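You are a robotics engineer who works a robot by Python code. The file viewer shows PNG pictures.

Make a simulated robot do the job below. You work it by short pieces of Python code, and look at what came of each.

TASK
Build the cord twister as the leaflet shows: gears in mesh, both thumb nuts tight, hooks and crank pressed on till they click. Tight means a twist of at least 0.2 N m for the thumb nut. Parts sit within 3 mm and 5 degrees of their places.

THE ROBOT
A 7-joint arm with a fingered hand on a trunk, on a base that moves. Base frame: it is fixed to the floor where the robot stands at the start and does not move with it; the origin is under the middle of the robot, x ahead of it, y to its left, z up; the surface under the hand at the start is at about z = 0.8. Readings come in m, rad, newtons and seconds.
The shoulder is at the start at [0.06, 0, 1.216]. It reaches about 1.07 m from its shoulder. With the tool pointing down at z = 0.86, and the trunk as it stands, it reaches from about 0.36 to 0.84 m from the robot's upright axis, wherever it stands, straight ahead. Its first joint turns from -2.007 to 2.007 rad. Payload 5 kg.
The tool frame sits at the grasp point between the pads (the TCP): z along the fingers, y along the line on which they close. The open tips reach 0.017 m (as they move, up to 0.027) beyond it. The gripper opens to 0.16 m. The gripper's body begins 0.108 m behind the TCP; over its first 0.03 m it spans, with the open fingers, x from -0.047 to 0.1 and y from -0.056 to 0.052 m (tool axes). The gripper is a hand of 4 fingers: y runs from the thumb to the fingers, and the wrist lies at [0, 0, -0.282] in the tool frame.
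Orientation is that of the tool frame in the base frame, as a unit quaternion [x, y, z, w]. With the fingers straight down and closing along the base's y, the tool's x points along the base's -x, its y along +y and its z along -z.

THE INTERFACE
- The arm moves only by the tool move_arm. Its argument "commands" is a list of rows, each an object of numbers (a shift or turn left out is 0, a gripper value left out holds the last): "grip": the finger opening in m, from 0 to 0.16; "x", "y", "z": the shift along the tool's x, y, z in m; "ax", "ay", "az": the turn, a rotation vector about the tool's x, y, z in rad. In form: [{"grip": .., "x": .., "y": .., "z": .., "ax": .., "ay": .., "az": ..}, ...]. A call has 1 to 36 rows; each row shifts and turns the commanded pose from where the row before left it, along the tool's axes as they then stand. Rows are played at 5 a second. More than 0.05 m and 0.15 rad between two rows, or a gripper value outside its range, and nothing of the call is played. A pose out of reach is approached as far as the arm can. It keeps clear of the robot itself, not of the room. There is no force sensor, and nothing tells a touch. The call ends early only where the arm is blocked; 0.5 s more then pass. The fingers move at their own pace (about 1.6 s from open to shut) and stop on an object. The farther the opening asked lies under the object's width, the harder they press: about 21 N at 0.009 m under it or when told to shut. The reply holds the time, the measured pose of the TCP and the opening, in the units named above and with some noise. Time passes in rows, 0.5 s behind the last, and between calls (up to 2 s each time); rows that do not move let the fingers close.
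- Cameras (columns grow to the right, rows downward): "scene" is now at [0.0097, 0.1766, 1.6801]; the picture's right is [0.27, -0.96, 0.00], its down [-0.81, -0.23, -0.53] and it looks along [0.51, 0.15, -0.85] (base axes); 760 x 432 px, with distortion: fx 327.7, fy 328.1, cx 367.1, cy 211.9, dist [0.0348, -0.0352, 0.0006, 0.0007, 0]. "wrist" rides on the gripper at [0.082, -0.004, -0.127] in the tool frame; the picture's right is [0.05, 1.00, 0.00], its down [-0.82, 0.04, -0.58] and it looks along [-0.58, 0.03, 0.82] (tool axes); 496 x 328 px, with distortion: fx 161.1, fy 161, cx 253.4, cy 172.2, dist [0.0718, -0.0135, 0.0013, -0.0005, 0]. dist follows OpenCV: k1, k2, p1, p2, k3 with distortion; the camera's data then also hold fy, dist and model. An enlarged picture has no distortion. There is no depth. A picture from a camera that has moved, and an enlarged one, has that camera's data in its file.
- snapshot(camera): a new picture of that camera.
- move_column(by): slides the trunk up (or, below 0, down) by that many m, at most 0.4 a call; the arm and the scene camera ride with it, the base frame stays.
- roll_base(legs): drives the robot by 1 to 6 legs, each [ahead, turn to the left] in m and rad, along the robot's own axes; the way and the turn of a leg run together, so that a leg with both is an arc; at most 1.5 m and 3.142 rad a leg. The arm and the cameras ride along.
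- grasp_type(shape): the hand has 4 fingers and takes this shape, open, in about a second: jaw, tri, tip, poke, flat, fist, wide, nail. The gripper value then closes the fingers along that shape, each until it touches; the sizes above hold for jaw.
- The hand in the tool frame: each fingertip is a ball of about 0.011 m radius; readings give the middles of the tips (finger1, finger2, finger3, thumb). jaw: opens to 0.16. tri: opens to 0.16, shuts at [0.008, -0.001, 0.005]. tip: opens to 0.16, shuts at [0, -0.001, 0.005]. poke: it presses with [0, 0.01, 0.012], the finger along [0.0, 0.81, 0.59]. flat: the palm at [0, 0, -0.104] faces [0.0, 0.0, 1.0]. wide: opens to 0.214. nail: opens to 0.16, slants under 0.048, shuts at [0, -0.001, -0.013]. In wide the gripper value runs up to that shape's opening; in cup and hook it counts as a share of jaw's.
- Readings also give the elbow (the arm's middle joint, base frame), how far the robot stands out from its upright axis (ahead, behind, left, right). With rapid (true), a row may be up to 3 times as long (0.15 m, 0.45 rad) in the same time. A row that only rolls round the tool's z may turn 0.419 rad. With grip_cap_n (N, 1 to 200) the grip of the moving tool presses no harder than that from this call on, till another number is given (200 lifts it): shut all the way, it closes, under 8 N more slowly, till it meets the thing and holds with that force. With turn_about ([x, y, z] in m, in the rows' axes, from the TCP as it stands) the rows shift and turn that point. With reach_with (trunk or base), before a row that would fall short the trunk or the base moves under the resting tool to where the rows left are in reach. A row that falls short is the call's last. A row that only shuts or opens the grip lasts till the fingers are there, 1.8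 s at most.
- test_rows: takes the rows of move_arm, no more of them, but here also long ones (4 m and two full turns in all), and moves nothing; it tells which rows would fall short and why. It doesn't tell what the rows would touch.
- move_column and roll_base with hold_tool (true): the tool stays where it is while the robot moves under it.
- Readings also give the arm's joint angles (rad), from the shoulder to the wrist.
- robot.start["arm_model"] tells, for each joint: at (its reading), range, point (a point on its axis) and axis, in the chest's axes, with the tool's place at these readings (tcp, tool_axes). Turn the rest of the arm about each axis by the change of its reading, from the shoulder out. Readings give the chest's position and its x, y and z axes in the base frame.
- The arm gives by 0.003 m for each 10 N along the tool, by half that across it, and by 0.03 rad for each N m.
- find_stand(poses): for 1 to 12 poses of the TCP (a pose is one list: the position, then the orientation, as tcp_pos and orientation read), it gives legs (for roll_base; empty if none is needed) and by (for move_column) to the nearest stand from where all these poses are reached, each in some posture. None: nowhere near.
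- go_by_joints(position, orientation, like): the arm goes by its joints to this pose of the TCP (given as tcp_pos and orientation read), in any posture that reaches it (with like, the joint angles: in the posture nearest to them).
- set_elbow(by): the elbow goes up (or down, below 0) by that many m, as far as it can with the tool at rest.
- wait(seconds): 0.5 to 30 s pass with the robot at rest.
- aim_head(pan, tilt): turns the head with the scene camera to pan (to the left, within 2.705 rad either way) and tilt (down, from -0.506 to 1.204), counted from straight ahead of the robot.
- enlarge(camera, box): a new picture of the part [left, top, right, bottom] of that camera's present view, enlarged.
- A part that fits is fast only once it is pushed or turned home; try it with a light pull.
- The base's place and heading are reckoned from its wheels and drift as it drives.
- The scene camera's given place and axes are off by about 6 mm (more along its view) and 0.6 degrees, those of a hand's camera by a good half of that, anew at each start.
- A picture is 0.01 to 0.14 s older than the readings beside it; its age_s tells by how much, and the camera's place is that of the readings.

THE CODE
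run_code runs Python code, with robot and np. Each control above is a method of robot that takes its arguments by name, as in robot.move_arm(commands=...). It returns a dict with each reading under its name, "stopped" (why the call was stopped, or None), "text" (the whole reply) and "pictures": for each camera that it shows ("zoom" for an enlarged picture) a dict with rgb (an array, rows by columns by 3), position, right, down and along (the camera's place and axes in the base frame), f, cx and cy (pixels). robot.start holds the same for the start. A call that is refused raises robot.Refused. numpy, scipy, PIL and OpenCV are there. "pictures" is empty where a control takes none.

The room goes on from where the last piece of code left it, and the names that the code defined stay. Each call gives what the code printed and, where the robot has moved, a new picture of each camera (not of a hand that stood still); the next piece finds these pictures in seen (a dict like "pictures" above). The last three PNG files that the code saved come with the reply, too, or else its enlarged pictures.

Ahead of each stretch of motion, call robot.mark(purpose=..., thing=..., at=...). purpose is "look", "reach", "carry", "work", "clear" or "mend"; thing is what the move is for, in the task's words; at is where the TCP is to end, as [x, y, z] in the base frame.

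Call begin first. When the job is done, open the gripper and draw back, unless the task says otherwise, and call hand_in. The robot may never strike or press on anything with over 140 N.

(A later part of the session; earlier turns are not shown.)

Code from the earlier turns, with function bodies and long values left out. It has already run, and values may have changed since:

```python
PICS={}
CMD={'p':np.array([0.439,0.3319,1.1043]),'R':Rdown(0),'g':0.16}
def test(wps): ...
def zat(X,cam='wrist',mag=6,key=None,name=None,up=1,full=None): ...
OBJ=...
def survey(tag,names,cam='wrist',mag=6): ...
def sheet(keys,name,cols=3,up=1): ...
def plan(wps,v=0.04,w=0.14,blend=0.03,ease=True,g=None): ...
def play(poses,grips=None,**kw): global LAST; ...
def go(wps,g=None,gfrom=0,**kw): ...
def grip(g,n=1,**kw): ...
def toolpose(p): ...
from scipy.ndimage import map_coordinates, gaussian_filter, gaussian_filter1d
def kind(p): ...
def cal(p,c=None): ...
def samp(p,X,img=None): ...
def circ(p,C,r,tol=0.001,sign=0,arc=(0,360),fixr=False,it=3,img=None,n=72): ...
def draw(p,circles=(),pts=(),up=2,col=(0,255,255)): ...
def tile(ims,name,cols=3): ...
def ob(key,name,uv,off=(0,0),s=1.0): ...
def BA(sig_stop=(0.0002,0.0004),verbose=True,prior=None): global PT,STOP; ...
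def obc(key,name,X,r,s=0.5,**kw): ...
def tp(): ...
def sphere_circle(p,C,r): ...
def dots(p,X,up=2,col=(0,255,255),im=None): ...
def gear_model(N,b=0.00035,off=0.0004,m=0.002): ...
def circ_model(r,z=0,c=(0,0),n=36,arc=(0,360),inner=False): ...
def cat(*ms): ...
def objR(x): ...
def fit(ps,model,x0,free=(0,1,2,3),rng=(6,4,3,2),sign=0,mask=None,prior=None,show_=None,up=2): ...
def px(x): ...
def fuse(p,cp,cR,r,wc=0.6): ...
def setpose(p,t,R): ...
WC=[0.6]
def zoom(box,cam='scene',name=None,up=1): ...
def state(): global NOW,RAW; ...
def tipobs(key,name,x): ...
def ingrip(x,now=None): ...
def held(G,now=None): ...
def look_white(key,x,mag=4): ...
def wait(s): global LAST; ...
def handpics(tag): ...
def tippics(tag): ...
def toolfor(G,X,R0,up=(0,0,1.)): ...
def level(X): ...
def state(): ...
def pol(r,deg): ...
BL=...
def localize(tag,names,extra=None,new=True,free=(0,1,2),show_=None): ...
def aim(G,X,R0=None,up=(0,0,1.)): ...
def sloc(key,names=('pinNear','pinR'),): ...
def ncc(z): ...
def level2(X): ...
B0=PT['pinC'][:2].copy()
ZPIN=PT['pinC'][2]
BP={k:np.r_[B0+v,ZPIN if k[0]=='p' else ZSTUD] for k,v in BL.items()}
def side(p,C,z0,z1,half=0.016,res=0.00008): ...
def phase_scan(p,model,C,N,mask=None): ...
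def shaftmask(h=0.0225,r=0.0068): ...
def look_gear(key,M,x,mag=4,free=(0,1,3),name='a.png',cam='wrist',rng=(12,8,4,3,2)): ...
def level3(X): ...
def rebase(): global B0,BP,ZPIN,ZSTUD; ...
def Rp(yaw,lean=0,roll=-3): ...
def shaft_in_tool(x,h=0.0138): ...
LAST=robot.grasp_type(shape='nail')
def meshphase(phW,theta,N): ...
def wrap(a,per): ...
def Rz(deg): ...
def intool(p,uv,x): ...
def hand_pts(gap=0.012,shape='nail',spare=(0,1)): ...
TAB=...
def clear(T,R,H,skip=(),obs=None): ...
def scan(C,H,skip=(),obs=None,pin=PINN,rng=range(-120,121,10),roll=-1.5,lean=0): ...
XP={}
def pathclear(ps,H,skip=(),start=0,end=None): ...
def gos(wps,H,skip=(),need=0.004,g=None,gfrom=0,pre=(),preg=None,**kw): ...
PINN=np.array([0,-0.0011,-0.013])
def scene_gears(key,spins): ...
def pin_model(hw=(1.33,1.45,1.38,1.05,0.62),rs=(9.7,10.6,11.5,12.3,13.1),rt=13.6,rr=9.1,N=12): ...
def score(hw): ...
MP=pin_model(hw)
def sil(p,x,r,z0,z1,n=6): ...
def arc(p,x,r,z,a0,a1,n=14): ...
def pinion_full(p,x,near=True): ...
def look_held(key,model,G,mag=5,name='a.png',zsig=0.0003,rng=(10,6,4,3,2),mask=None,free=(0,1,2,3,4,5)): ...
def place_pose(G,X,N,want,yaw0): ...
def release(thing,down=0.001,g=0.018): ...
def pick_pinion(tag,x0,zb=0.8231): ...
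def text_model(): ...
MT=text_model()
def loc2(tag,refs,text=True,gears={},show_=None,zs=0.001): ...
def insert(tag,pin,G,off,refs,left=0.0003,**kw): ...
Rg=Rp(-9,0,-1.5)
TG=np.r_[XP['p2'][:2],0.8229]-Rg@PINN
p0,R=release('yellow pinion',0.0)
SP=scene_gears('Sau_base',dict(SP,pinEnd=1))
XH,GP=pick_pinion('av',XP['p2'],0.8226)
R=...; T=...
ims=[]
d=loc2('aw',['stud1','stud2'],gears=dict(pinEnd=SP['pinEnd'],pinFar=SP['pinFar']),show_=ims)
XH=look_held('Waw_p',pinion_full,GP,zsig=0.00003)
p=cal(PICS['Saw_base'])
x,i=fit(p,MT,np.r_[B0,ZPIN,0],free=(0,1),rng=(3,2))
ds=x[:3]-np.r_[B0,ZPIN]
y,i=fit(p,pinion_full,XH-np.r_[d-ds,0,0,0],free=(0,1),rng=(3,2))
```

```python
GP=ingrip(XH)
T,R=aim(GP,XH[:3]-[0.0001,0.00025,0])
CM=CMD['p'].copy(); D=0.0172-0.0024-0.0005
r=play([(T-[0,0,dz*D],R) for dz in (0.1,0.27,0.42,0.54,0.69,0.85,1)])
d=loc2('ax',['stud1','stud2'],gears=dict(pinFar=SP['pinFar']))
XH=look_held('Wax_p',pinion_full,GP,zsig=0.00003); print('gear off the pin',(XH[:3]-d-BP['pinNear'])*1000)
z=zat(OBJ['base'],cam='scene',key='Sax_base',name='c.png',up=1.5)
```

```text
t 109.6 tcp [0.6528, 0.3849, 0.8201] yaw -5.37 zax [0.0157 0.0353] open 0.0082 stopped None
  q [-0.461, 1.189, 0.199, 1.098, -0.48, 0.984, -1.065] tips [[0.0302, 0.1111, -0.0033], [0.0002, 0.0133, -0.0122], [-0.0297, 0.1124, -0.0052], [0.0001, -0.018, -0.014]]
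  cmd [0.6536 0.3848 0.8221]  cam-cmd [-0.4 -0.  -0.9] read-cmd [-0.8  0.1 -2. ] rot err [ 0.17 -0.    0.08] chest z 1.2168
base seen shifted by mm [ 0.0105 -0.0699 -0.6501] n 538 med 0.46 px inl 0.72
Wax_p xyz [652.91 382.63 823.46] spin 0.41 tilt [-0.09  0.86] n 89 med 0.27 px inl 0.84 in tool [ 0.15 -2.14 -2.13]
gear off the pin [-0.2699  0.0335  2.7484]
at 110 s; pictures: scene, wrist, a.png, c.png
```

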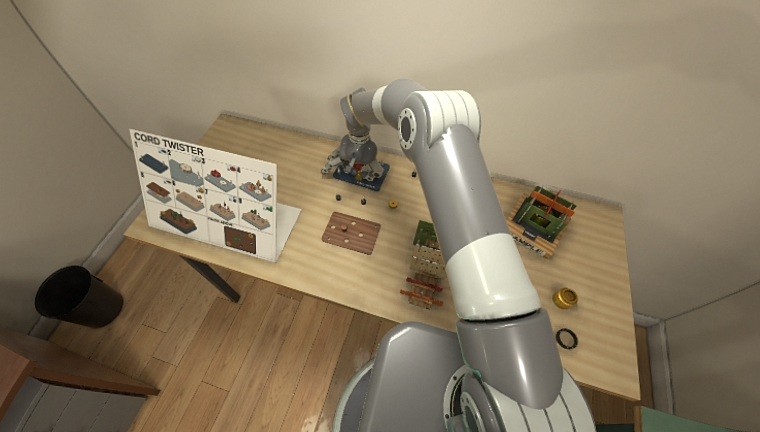

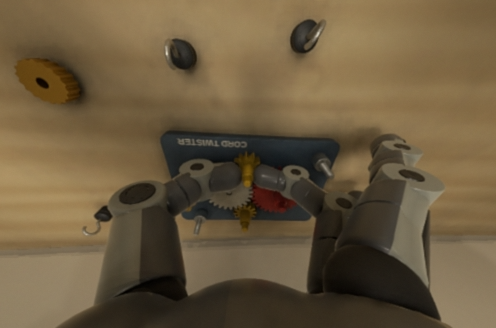

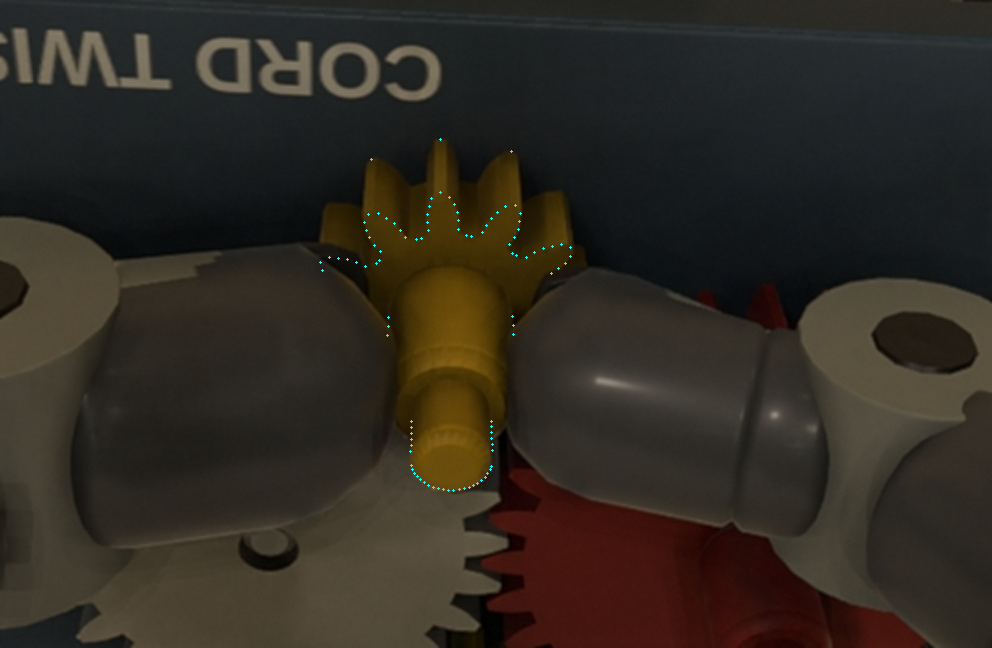

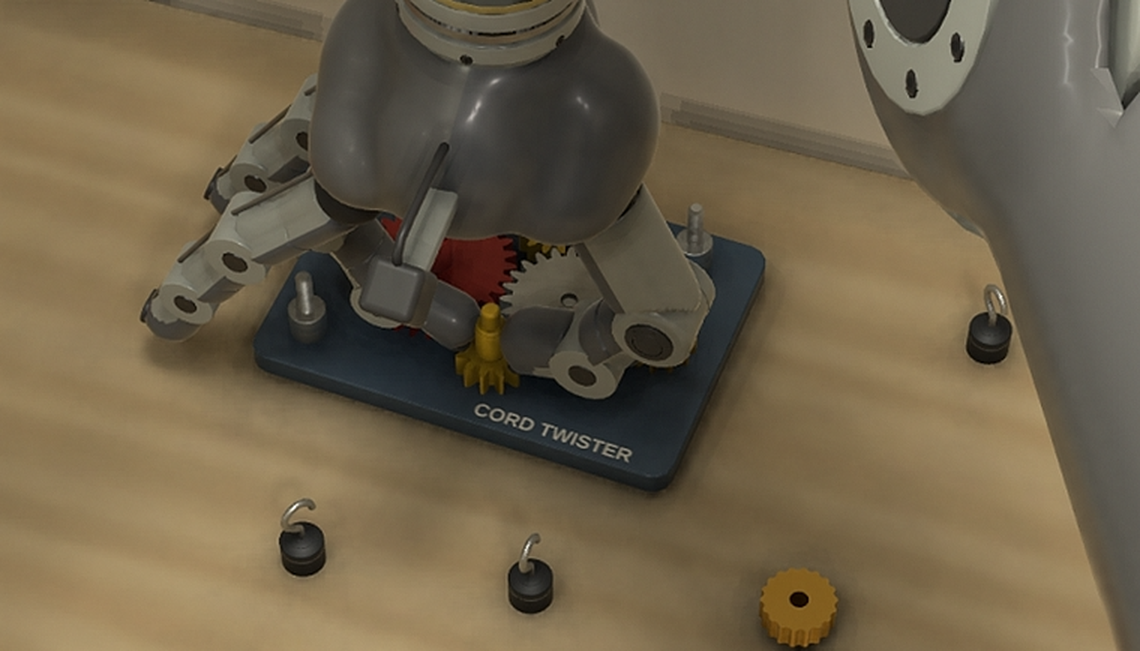

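```python
Rg=Rp(-153.8,0,-1.5); TG=np.r_[0.4548,0.3725,0.8185]-Rg@PINN
p0,R=release('yellow pinion',0.0)
robot.mark(purpose='reach',thing='top plate',at=TG.tolist())
wps=[(p0+[-0.001,-0.001,0.056],R,0.016),((0.58,0.365,0.885),Rp(-55,0,-1.5)),((0.50,0.36,0.885),Rp(-115,0,-1.5)),(TG+[0,0,0.06],Rg,0.03),(TG+[0,0,0.045],Rg,0.02)]
print(test([w[:2] for w in wps]))
r=gos(wps,hand_pts(0.018,spare=(0,)),blend=0.025,g=0.03,gfrom=6)
TAB['pinNear']=(*BP['pinNear'][:2],.006,.846)
HN=['h_end','h_far','h_near','h_red','h_s1','h_s2']
OBJ.update({k:PT[k] for k in HN})
survey('Way',['knob']+HN); sheet(['Way_'+n for n in ['knob']+HN],'b.png')
z=zat(OBJ['base'],cam='scene',key='Say_base',name='c.png',up=1.5)
```

```text
t 111.2 tcp [0.6539, 0.3842, 0.8212] yaw -5.26 zax [0.0156 0.0353] open 0.0188 stopped None
  q [-0.461, 1.187, 0.201, 1.098, -0.48, 0.984, -1.065] tips [[0.0295, 0.124, -0.0143], [-0.0001, 0.02, -0.0121], [-0.0296, 0.1241, -0.0138], [-0.0003, -0.0222, -0.0142]]
  cmd [0.6536 0.3848 0.8231]  cam-cmd [-0.2  0.4 -1.4] read-cmd [ 0.3 -0.6 -1.9] rot err [ 0.15 -0.01  0.08] chest z 1.2167
every row is in reach
fingertips at the last pose, as now bent (base frame): [[0.536, 0.273, 0.867], [0.463, 0.353, 0.862], [0.482, 0.246, 0.867], [0.445, 0.39, 0.863]]
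clearance 10.3 mm to stud1 at row 0 of 24
t 116.4 tcp [0.4549, 0.3701, 0.8492] yaw -153.76 zax [ 0.0069 -0.021 ] open 0.0293 stopped None
  q [-1.063, 0.864, -0.379, 1.789, 0.314, 0.684, 1.325] tips [[0.0306, 0.1243, -0.0146], [-0.0002, 0.0245, -0.0124], [-0.0304, 0.1253, -0.0155], [-0.0003, -0.0284, -0.0145]]
  cmd [0.4554 0.3712 0.8505]  cam-cmd [ 0.2 -1.6 -0.7] read-cmd [-0.5 -1.1 -1.3] rot err [0.15 0.14 0.08] chest z 1.2168
at 116 s; pictures: scene, wrist, b.png, c.png
```

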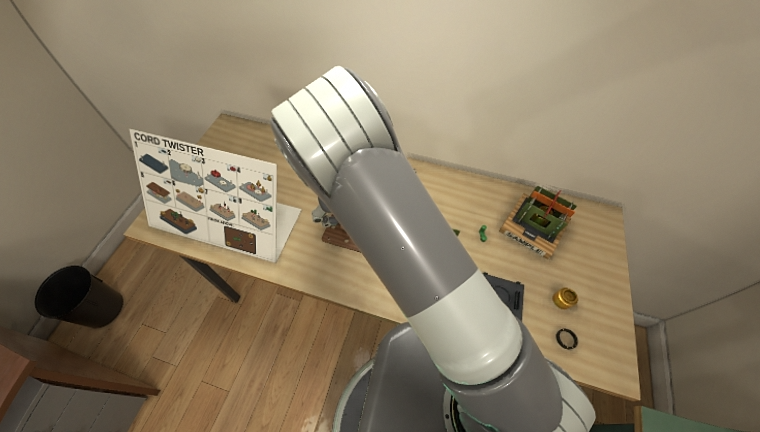

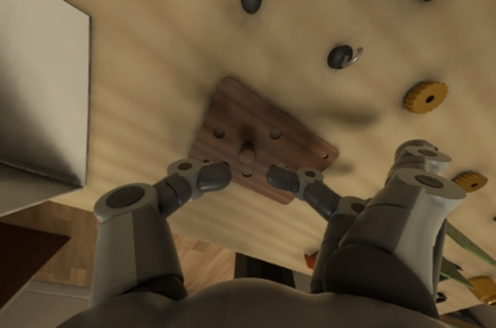

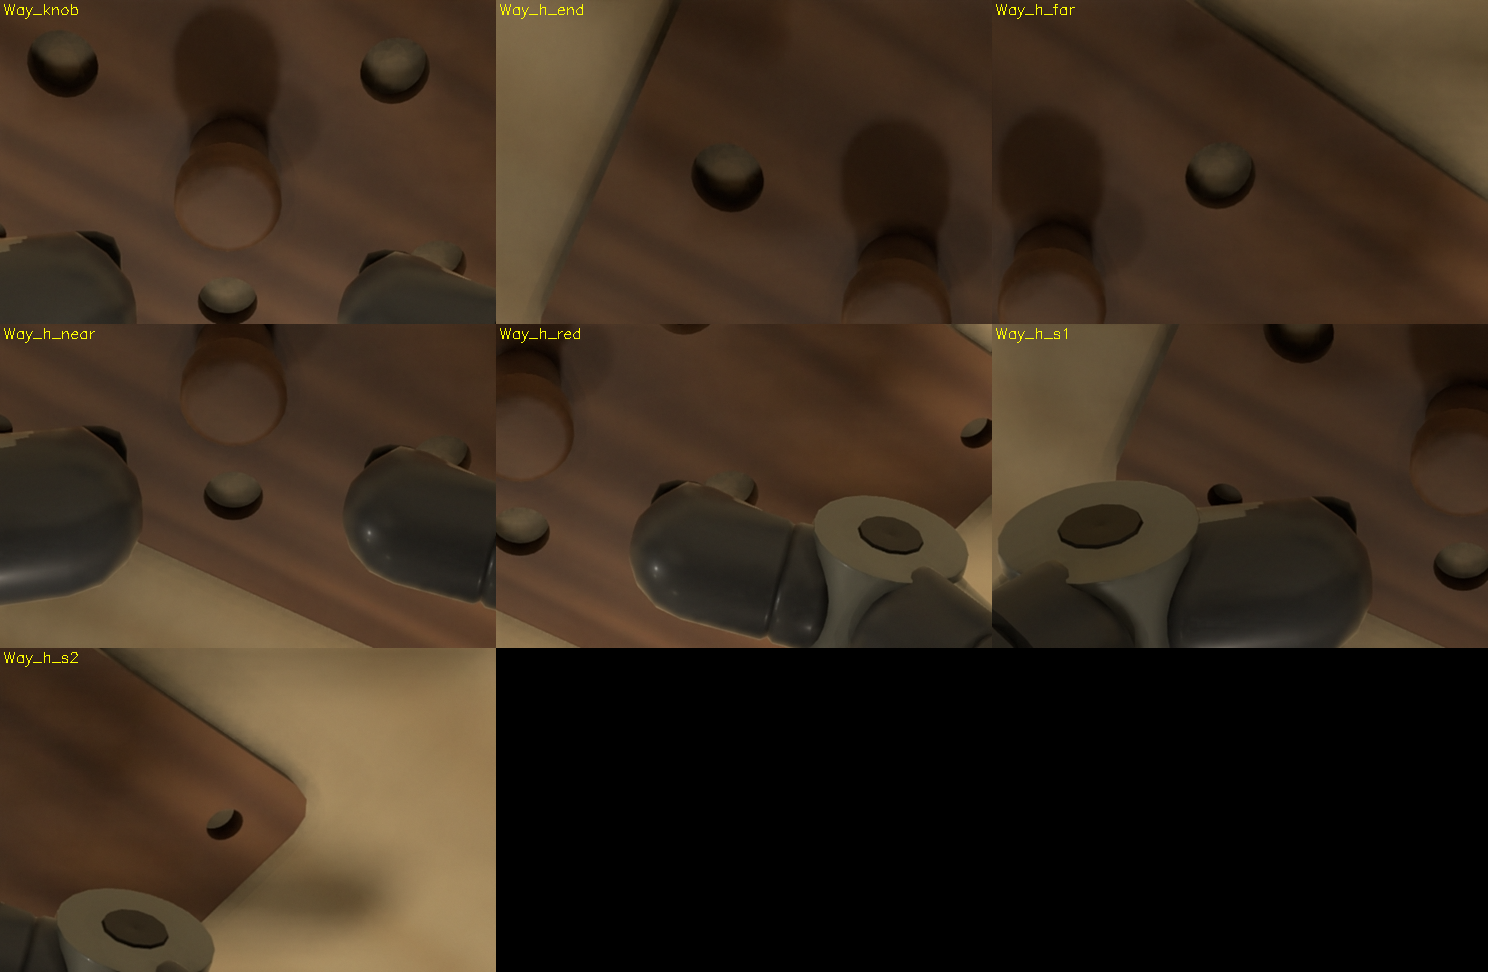

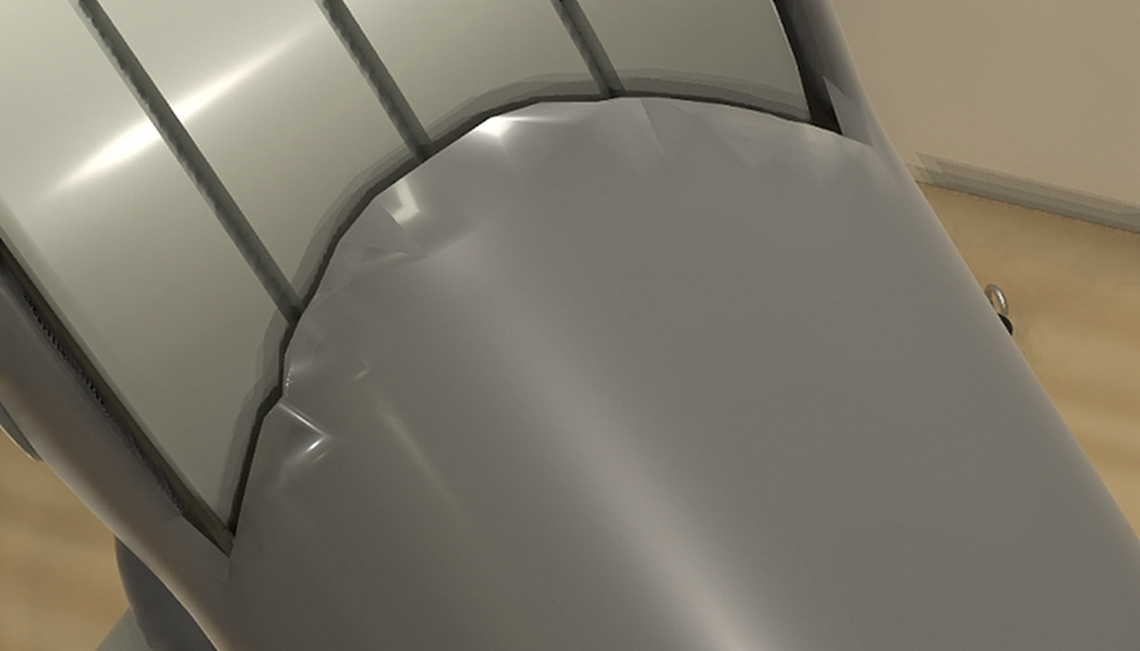

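```python
HM=dict(h_end='pinEnd',h_far='pinNear',h_near='pinFar',h_red='pinR',h_s1='stud2',h_s2='stud1')
def holes(ns): return cat(*[circ_model(0.0036 if 'stud' in HM[n] else 0.0066,c=BL[HM[n]],n=28,inner=True) for n in ns])
MPL=holes(HN)
x0=np.r_[0.4545,0.372,0.8066,np.radians(-177.8)]
for k in ('Sa_plateA','Wa_plateA'):
    x,i=fit(cal(PICS[k]),MPL,x0,free=(0,1,3),rng=(8,5,3,2)); print(k,px(x),i)
XS=x; ims=[]
ps=[cal(PICS['Way_'+n]) for n in ('knob','h_s2')]
x,i=fit(ps,holes(['h_end','h_far','h_near','h_s2']),XS,free=(0,1,3),rng=(10,6,3,2),show_=ims,up=1); print(px(x),i); XPL=x
x,i=fit(ps,holes(['h_end','h_far','h_near','h_s2']),x,free=(0,1,2,3,4,5),rng=(3,2)); print(px(x),i)
tile(ims,'b.png',2)
f=dict(PICS['Waq_full']); setpose(f,*PICS['Waq_hook1']['tool'])
ims=[side(cal(PICS['Way_knob']),XPL,0.795,0.845),side(cal(PICS['Sa_plateA']),XS,0.795,0.845),side(cal(PICS['S0_plate']),XS,0.795,0.845)]
ims=[np.clip(i.astype(float)*1.8,0,255).astype(np.uint8) for i in ims]
tile(ims,'a.png',3)
```

```text
Sa_plateA xyz [453.04 372.18 806.6 ] spin -176.40 tilt [0. 0.] n 168 med 0.15 px inl 0.99
Wa_plateA xyz [453.06 372.37 806.6 ] spin -176.36 tilt [0. 0.] n 158 med 0.18 px inl 1.00
xyz [453.12 372.43 806.6 ] spin -176.47 tilt [0. 0.] n 105 med 0.35 px inl 0.79
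xyz [452.9  372.21 805.84] spin -176.40 tilt [-0.18 -0.18] n 105 med 0.12 px inl 0.97
at 116 s; pictures: b.png, a.png
```

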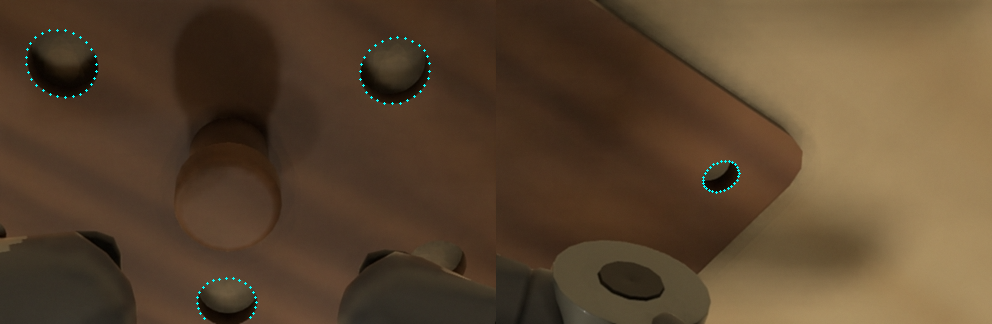

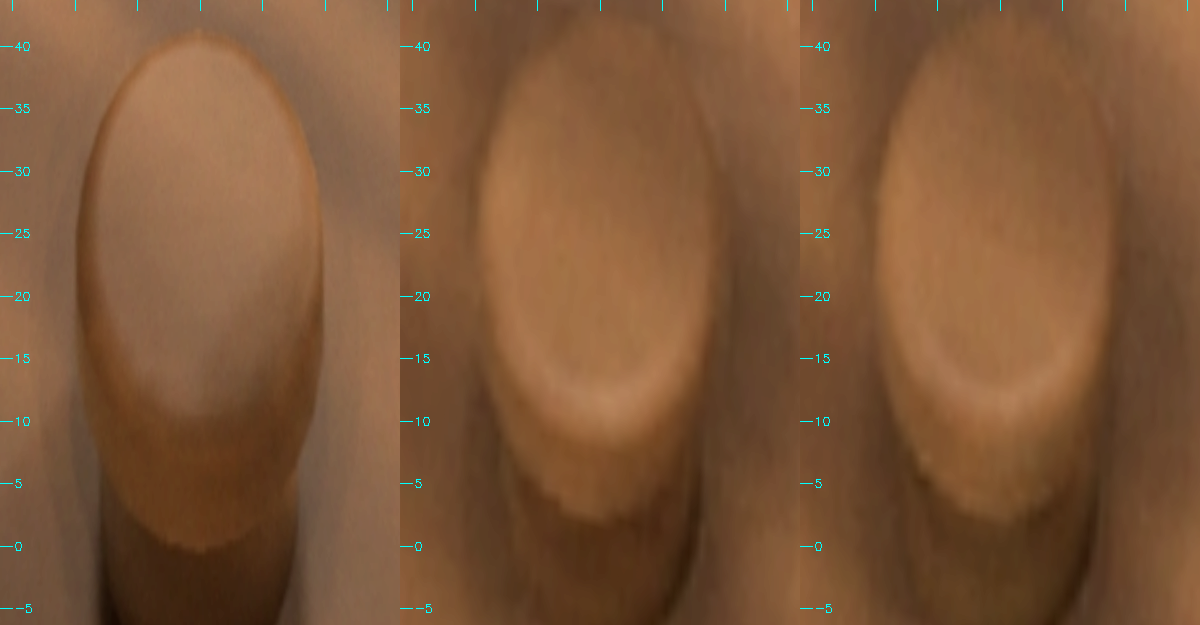

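```python
XPL=np.r_[0.4530,0.3723,0.8062,np.radians(-176.4),0,0]
p=cal(PICS['Sa_plateA']); eu=np.r_[pol(1,84),0]; ev=np.r_[pol(1,-6),0]
def edge(p,x,nrm,tan,s0,s1,lo,hi):
    ss=np.linspace(s0,s1,40); dd=np.arange(lo,hi,0.0001); Q=(dd[None,:,None]*nrm+ss[:,None,None]*tan)@objR(x).T+x[:3]
    V=samp(p,Q).mean(0); g=np.linalg.norm(gaussian_filter1d(V,2,axis=0,order=1),axis=1); return dd[g.argmax()]*1000
for k in ('Sa_plateA','Wa_plateB','Wa_plateA'):
    p=cal(PICS[k]); print(k,'u+',edge(p,XPL,eu,ev,-.03,.03,.09,.11),'u-',edge(p,XPL,-eu,ev,-.03,.03,.045,.065),'v+',edge(p,XPL,ev,eu,0,.07,.045,.06),'v-',edge(p,XPL,-ev,eu,0,.07,.045,.06))
for phi in (110,112,114,116,118,120):
    a=np.radians(phi-84)
    print(phi,[(round(y*np.cos(a)+30*np.sin(a),1),round(-y*np.sin(a)+30*np.cos(a),1)) for y in (111,105)])
```

```text
Sa_plateA u+ 102.80000000000037 u- 56.00000000000031 v+ 55.80000000000031 v- 54.20000000000026
Wa_plateB u+ 102.00000000000034 u- 47.900000000000084 v+ 53.30000000000024 v- 54.10000000000026
Wa_plateA u+ 90.50000000000001 u- 58.00000000000037 v+ 54.40000000000027 v- 54.20000000000026
110 [(np.float64(112.9), np.float64(-21.7)), (np.float64(107.5), np.float64(-19.1))]
112 [(np.float64(112.1), np.float64(-25.6)), (np.float64(106.8), np.float64(-22.8))]
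114 [(np.float64(111.1), np.float64(-29.5)), (np.float64(105.9), np.float64(-26.5))]
116 [(np.float64(110.0), np.float64(-33.4)), (np.float64(104.9), np.float64(-30.2))]
118 [(np.float64(108.8), np.float64(-37.2)), (np.float64(103.8), np.float64(-33.8))]
120 [(np.float64(107.4), np.float64(-41.0)), (np.float64(102.6), np.float64(-37.4))]
at 116 s; pictures: none, as the robot has not moved
```

```python
Rg=Rp(-153,0,-1.5); TG=np.r_[XPL[:2],0.8175]-Rg@PINN+(CMD['p']-NOW[0])*[1,1,0]
robot.mark(purpose='reach',thing='top plate',at=TG.tolist())
r=go([(TG+[0,0,0.006],Rg,0.014),(TG,Rg,0.003)],blend=0.002,g=0.026)
def look_plate(tag,x,ns=('h_end','h_far','h_near','h_s2'),free=(0,1,3),rng=(10,6,3,2),name='a.png',prior=None):
    full=robot.snapshot(camera='wrist')['pictures']['wrist']; ps=[];ms={};ims=[]
    for n in ns:
        z=zat(x[:3]+objR(x)@np.r_[BL[HM[n]],0],key='W%s_%s'%(tag,n),full=full,mag=5)
        if z is not None: p=cal(z); ps.append(p); ms[id(p)]=holes([n])
    x,i=fit(ps,lambda p,x:ms[id(p)],x,free=free,rng=rng,show_=ims,up=1.4,prior=prior); print(tag,px(x),i,'in tool',(ingrip(x)[0]*1000).round(2))
    if name: tile([np.clip(i*1.5,0,255).astype(np.uint8) for i in ims],name,2)
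    return x
x=look_plate('az',XPL,free=(0,1,2,3),name='b.png')
s=ingrip(x)[0]
if abs(s[0])<0.0015 and abs(s[1]+0.0011)<0.002:
    r=grip(0.0,n=3,grip_cap_n=3.5)
    x=look_plate('ba',x,free=(0,1,2,3,4,5))
XPL2=x
```

```text
t 117.8 tcp [0.4523, 0.3735, 0.8039] yaw -153.17 zax [ 0.0051 -0.0214] open 0.0254 stopped None
  q [-1.033, 0.956, -0.335, 1.756, 0.365, 0.611, 1.318] tips [[0.0301, 0.1252, -0.0147], [0.0002, 0.0225, -0.0113], [-0.0295, 0.1245, -0.0146], [-0.0001, -0.025, -0.0137]]
  cmd [0.4537 0.3717 0.8045]  cam-cmd [ 0.4 -2.8 -1.7] read-cmd [-1.4  1.8 -0.6] rot err [ 0.13  0.2  -0.24] chest z 1.2168
az xyz [452.9  372.49 805.98] spin -176.48 tilt [0. 0.] n 112 med 0.29 px inl 0.90 in tool [-0.03 -1.14 -2.06]
t 118.9 tcp [0.4522, 0.3736, 0.8035] yaw -153.17 zax [ 0.0051 -0.0214] open 0.0158 stopped None
  q [-1.031, 0.956, -0.333, 1.756, 0.365, 0.609, 1.318] tips [[0.0299, 0.1196, -0.0101], [-0.0004, 0.0172, -0.0115], [-0.0302, 0.1182, -0.0089], [-0.0004, -0.0219, -0.015]]
  cmd [0.4537 0.3717 0.8045]  cam-cmd [ 0.4 -2.8 -2. ] read-cmd [-1.5  1.9 -1. ] rot err [ 0.18  0.21 -0.22] chest z 1.2167
ba xyz [452.55 372.8  806.03] spin -176.22 tilt [-0.2  -0.29] n 112 med 0.12 px inl 0.92 in tool [-0.2  -1.54 -2.3 ]
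at 119 s; pictures: scene, wrist, b.png, a.png
```

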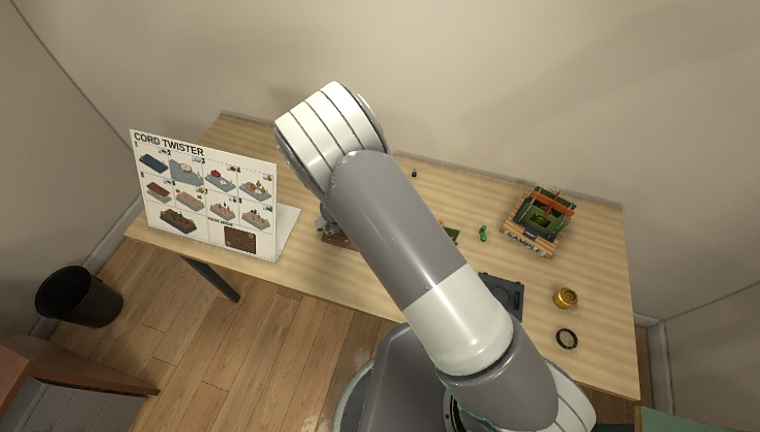

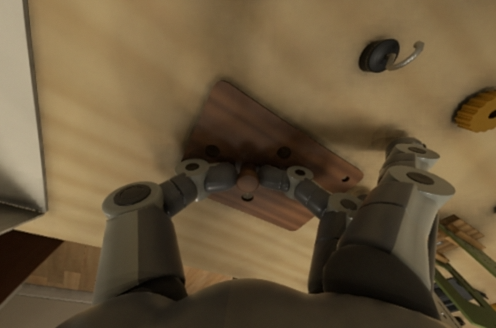

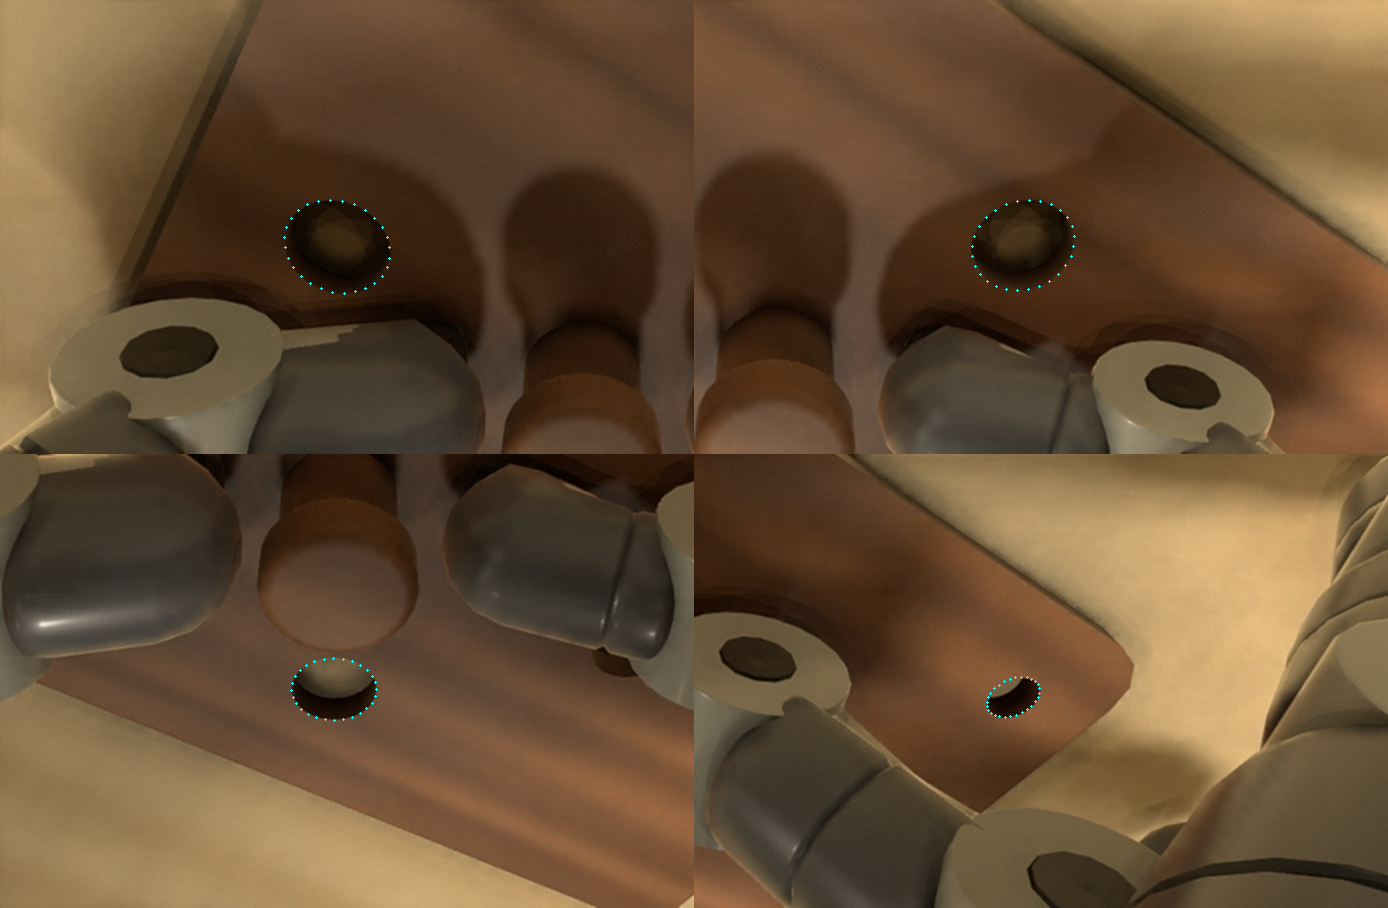

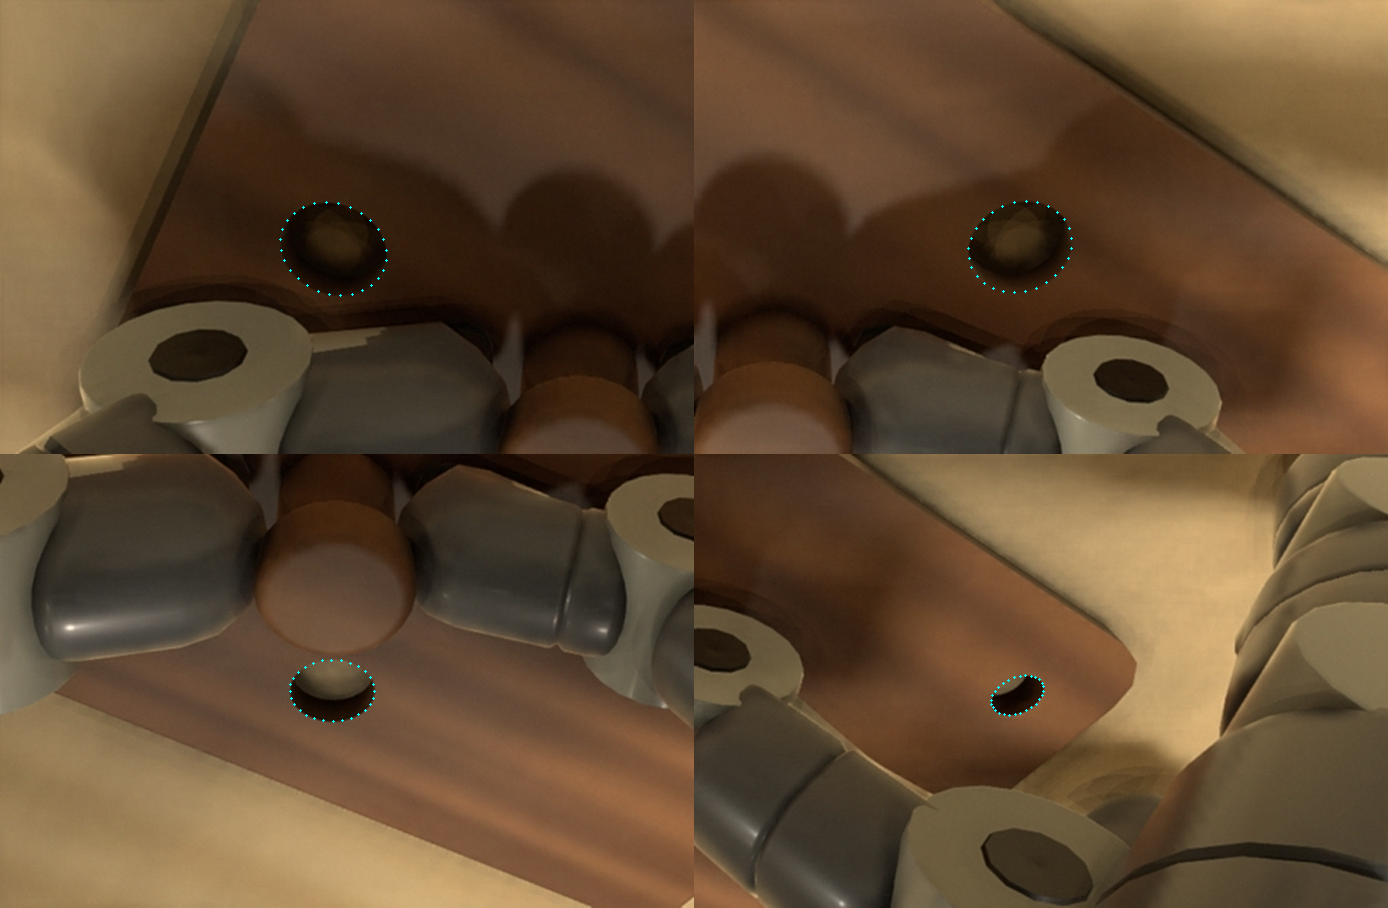

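```python
GPL=ingrip(XPL2); print(GPL[0])
robot.mark(purpose='carry',thing='top plate',at=[0.6826,0.3613,0.830])
p0,R0=CMD['p'].copy(),CMD['R']
play([(p0+[0,0,d],R0) for d in (0.002,0.005,0.009,0.014)])
print(LAST['opening'],LAST['fingertips'])
xp=look_plate('ba',held(GPL),free=(0,1,2,3,4,5),rng=(14,10,6,3,2)); print(px(held(GPL)))
```

```text
[-0.0002 -0.0015 -0.0023]
t 120.2 tcp [0.4535, 0.3718, 0.8178] yaw -153.06 zax [ 0.0071 -0.0209] open 0.0151 stopped None
  q [-1.04, 0.925, -0.346, 1.772, 0.351, 0.628, 1.316] tips [[0.0298, 0.1088, -0.0036], [-0.0004, 0.0172, -0.0115], [-0.0297, 0.1125, -0.0051], [-0.0004, -0.0219, -0.015]]
  cmd [0.4537 0.3717 0.8185]  cam-cmd [ 1.1 -1.9 -0.1] read-cmd [-0.2  0.1 -0.7] rot err [ 0.19  0.25 -0.1 ] chest z 1.2167
0.0151 [[0.0298, 0.1088, -0.0036], [-0.0004, 0.0172, -0.0115], [-0.0297, 0.1125, -0.0051], [-0.0004, -0.0219, -0.015]]
ba xyz [453.63 372.85 820.42] spin -175.90 tilt [ 1.07 -2.61] n 104 med 0.13 px inl 0.91 in tool [ 0.43 -1.53 -2.12]
xyz [453.07 372.57 820.6 ] spin -176.10 tilt [-0.19 -0.3 ]
at 120 s; pictures: scene, wrist, a.png
```

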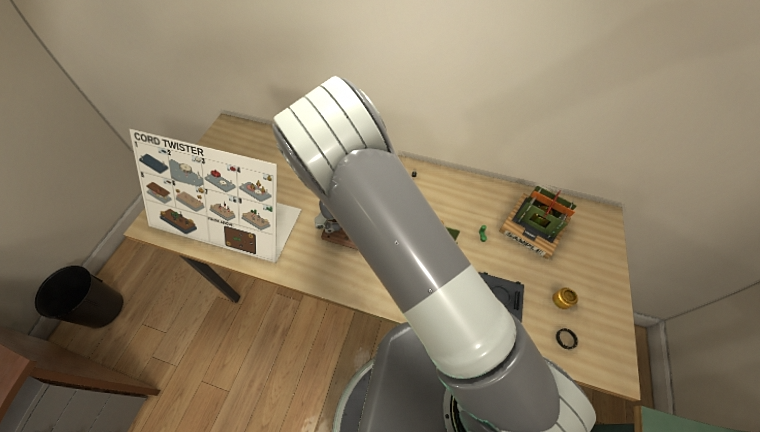

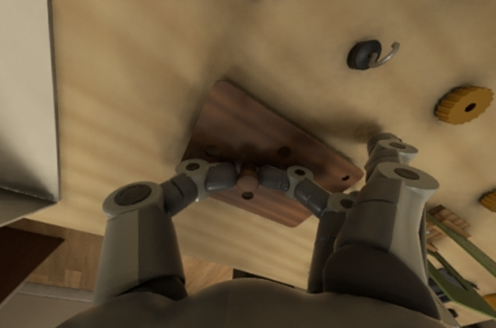

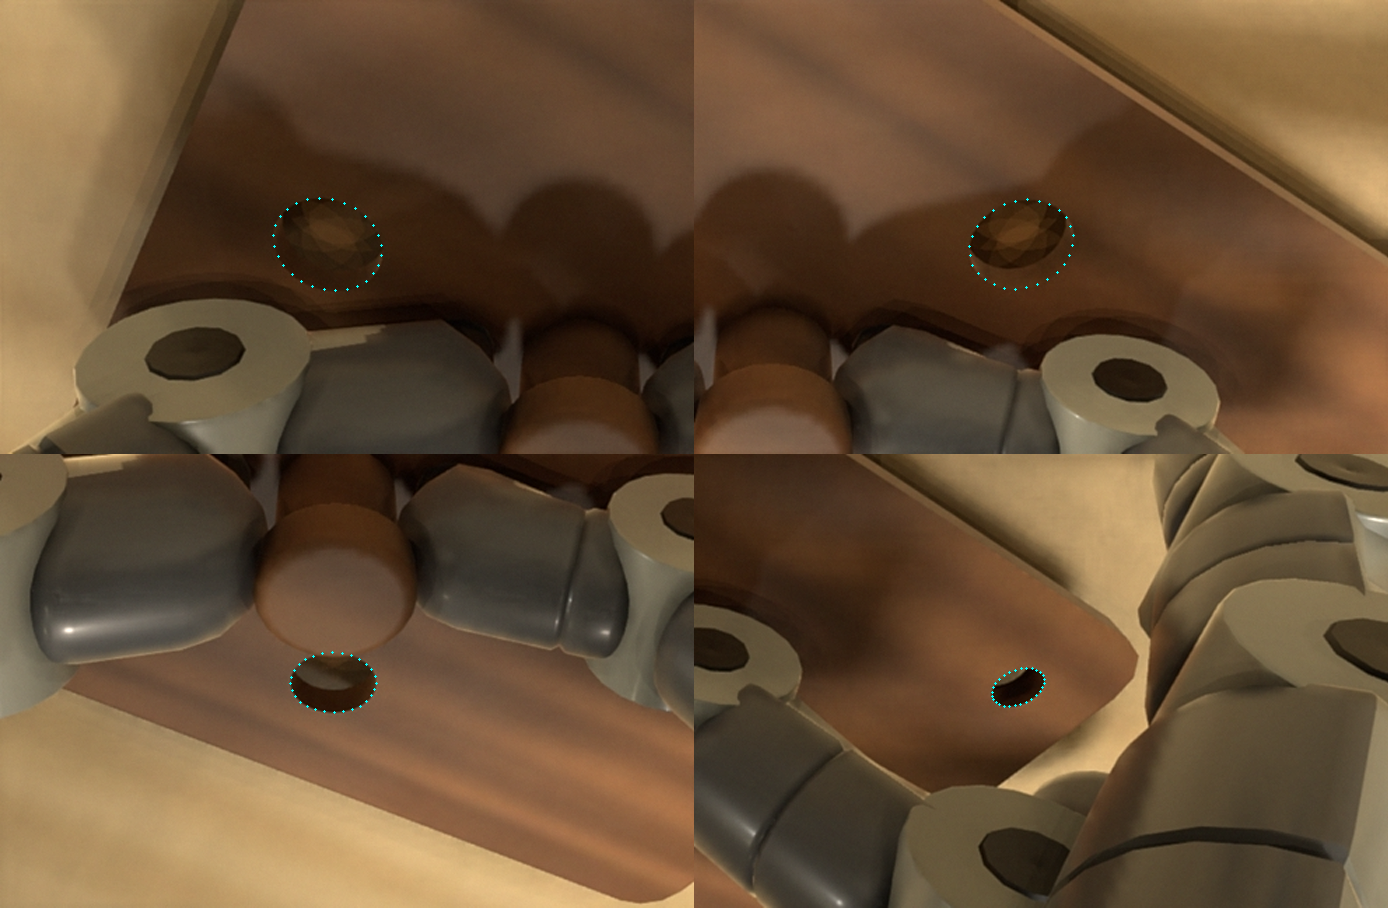

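```python
wait(1.0)
xp2=look_plate('bb',xp,free=(0,1,2,3,4,5),rng=(10,6,3,2),name=None)
print(MPL if not callable(MPL) else 'fn', ) if False else None
print(BL); print(HM)
print(LAST['opening'],LAST['fingertips'])
z=zat(xp2[:3]+[0,0,0.012],key='Wbb_knob',mag=3,name='b.png',up=2)
```

```text
t 121.2 tcp [0.4536, 0.3719, 0.8174] yaw -153.18 zax [ 0.007  -0.0209] open 0.0151 stopped None
  q [-1.04, 0.927, -0.347, 1.77, 0.351, 0.63, 1.318] tips [[0.0298, 0.1088, -0.0036], [-0.0004, 0.0172, -0.0115], [-0.0297, 0.1125, -0.0051], [-0.0004, -0.0219, -0.015]]
  cmd [0.4537 0.3717 0.8185]  cam-cmd [ 1.3 -1.8 -0.5] read-cmd [-0.1  0.2 -1.1] rot err [ 0.17  0.27 -0.12] chest z 1.2167
bb xyz [453.7  372.89 820.21] spin -175.96 tilt [ 1.08 -2.63] n 106 med 0.12 px inl 0.94 in tool [ 0.43 -1.53 -2.13]
{'pinC': array([0., 0.]), 'pinNear': array([-0.0294,  0.0214]), 'pinEnd': array([-0.0038, -0.0362]), 'pinFar': array([0.0333, 0.0148]), 'pinR': array([0.0055, 0.0521]), 'stud1': array([-0.0306,  0.0916]), 'stud2': array([ 0.0383, -0.0382])}
{'h_end': 'pinEnd', 'h_far': 'pinNear', 'h_near': 'pinFar', 'h_red': 'pinR', 'h_s1': 'stud2', 'h_s2': 'stud1'}
0.0151 [[0.0298, 0.1088, -0.0036], [-0.0004, 0.0172, -0.0115], [-0.0297, 0.1125, -0.0051], [-0.0004, -0.0219, -0.015]]
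at 121 s; pictures: scene, wrist, b.png
```

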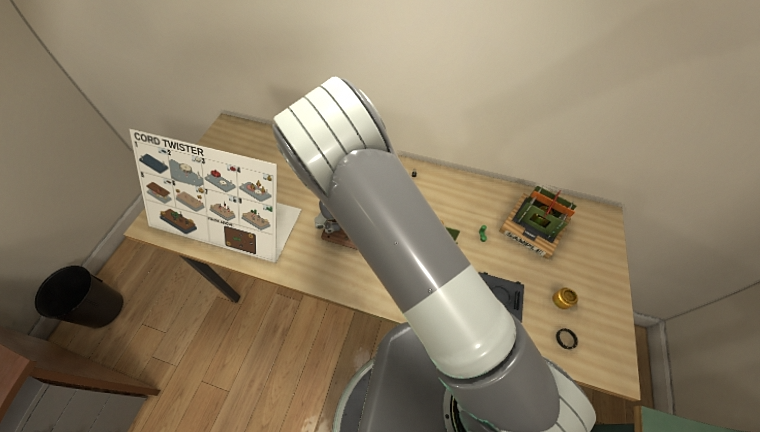

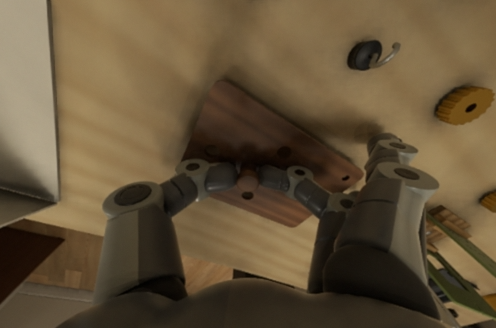

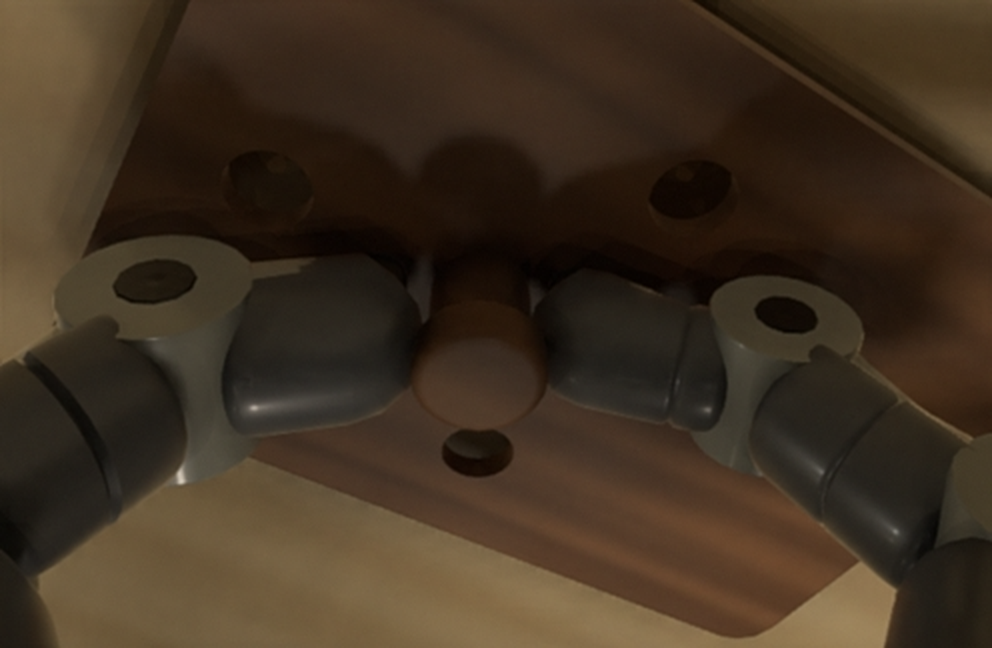

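```python
GPL=ingrip(xp2)
T,R=place_pose(GPL,np.r_[B0,0.864],1,0.0,24); print(T,px(held(GPL,(T,R))))
yawf=np.degrees(np.arctan2(-R[0,1],R[1,1])); print(yawf)
# plate outline in tool frame
uu=np.array([np.cos(np.radians(84)),np.sin(np.radians(84)),0]); vv=np.array([-uu[1],uu[0],0])
out=[a*uu+b*vv+[0,0,-0.0035] for a in np.linspace(-0.057,0.102,17) for b in np.linspace(-0.054,0.054,12)]
PLt=np.c_[np.array(out)@GPL[1].T+GPL[0],np.full(len(out),0.0015)]
H=np.vstack([hand_pts(0.0151,spare=(1,)),PLt])
TAB.pop('knob',None)
p0=CMD['p'].copy()
def Ry(y): return Rz(y-yawf)@R
wps=[(p0+[0.0,0,0.022],Ry(-153),0.02),(np.array([0.475,0.365,0.868]),Ry(-128),0.03),(np.array([0.54,0.355,0.878]),Ry(-68)),(np.array([0.61,0.358,0.878]),Ry(-8)),(np.r_[T[:2]-[0.012,0],0.872],Ry(yawf-2)),(T,R,0.012)]
ps=plan(wps,blend=0.02); print(len(ps),pathclear(ps,H))
print(test([(w[0],w[1]) for w in wps]))
print([ (round(c[0]*1000,1),c[1]) for c in [clear(p,Q,H) for p,Q in ps]])
```

```text
yaw 22.806195347724298
[0.6825 0.3629 0.8619] xyz [682.62 361.27 864.  ] spin 0.00 tilt [-0.  0.]
22.873706821890497
26 (np.float64(0.012999999999999958), 'pinEnd', 25)
every row is in reach
fingertips at the last pose, as now bent (base frame): [[0.612, 0.451, 0.865], [0.675, 0.377, 0.874], [0.665, 0.478, 0.871], [0.69, 0.341, 0.876]]
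[(np.float64(40.6), 'nut1'), (np.float64(40.9), 'hook1'), (np.float64(30.5), 'hook2'), (np.float64(25.3), 'hook2'), (np.float64(26.5), 'hook2'), (np.float64(28.0), 'hook2'), (np.float64(29.8), 'hook2'), (np.float64(31.1), 'hook2'), (np.float64(29.3), 'pinNear'), (np.float64(28.2), 'pinNear'), (np.float64(28.8), 'pinNear'), (np.float64(28.2), 'pinNear'), (np.float64(28.3), 'pinNear'), (np.float64(29.0), 'pinNear'), (np.float64(29.1), 'pinNear'), (np.float64(29.1), 'pinNear'), (np.float64(29.1), 'pinNear'), (np.float64(29.1), 'pinNear'), (np.float64(29.0), 'pinNear'), (np.float64(28.8), 'pinNear'), (np.float64(28.0), 'pinNear'), (np.float64(26.5), 'pinEnd'), (np.float64(24.9), 'pinEnd'), (np.float64(22.9), 'pinEnd'), (np.float64(16.7), 'pinEnd'), (np.float64(13.0), 'pinEnd')]
at 121 s; pictures: scene, wrist
```

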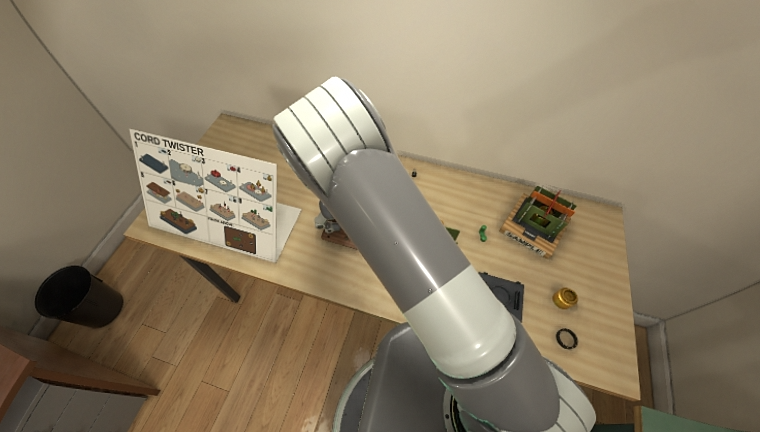

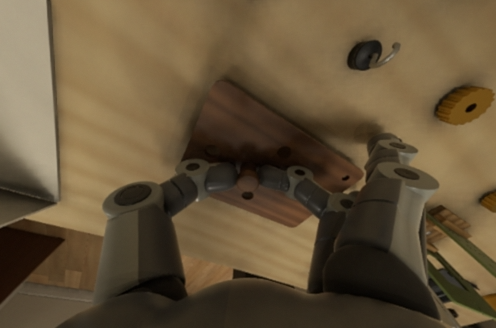

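```python
WC[0]=0.5
PSP=plan(wps,blend=0.02)
yaws=[np.degrees(np.arctan2(-Q[0,1],Q[1,1])) for p,Q in PSP]; print(np.round(yaws))
k=int(np.argmin(np.abs(np.array(yaws)+100)))
play(PSP[:k+1])
za=zat(OBJ['base'],cam='wrist',mag=3,key='Wbc_base',name='a.png',up=2)
zb=zat(OBJ['base'],cam='scene',key='Sbc_base',name='c.png',up=1.5)
```

```text
[-153. -150. -142. -135. -127. -119. -112. -104.  -96.  -88.  -81.  -73.  -65.  -58.  -50.  -42.  -34.  -27.  -19.  -11.   -4.    4.   12.   20.   22.   23.]
t 123.1 tcp [0.5017, 0.36, 0.8714] yaw -103.62 zax [ 0.0036 -0.0531] open 0.0151 stopped None
  q [-0.857, 0.846, -0.202, 1.674, -0.024, 0.782, 0.611] tips [[0.0298, 0.1088, -0.0036], [-0.0004, 0.0172, -0.0115], [-0.0297, 0.1125, -0.0051], [-0.0004, -0.0219, -0.015]]
  cmd [0.5012 0.361  0.872 ]  cam-cmd [ 0.  -0.7 -0. ] read-cmd [ 0.5 -1.  -0.6] rot err [0.12 0.4  0.28] chest z 1.2167
at 123 s; pictures: scene, wrist, a.png, c.png
```

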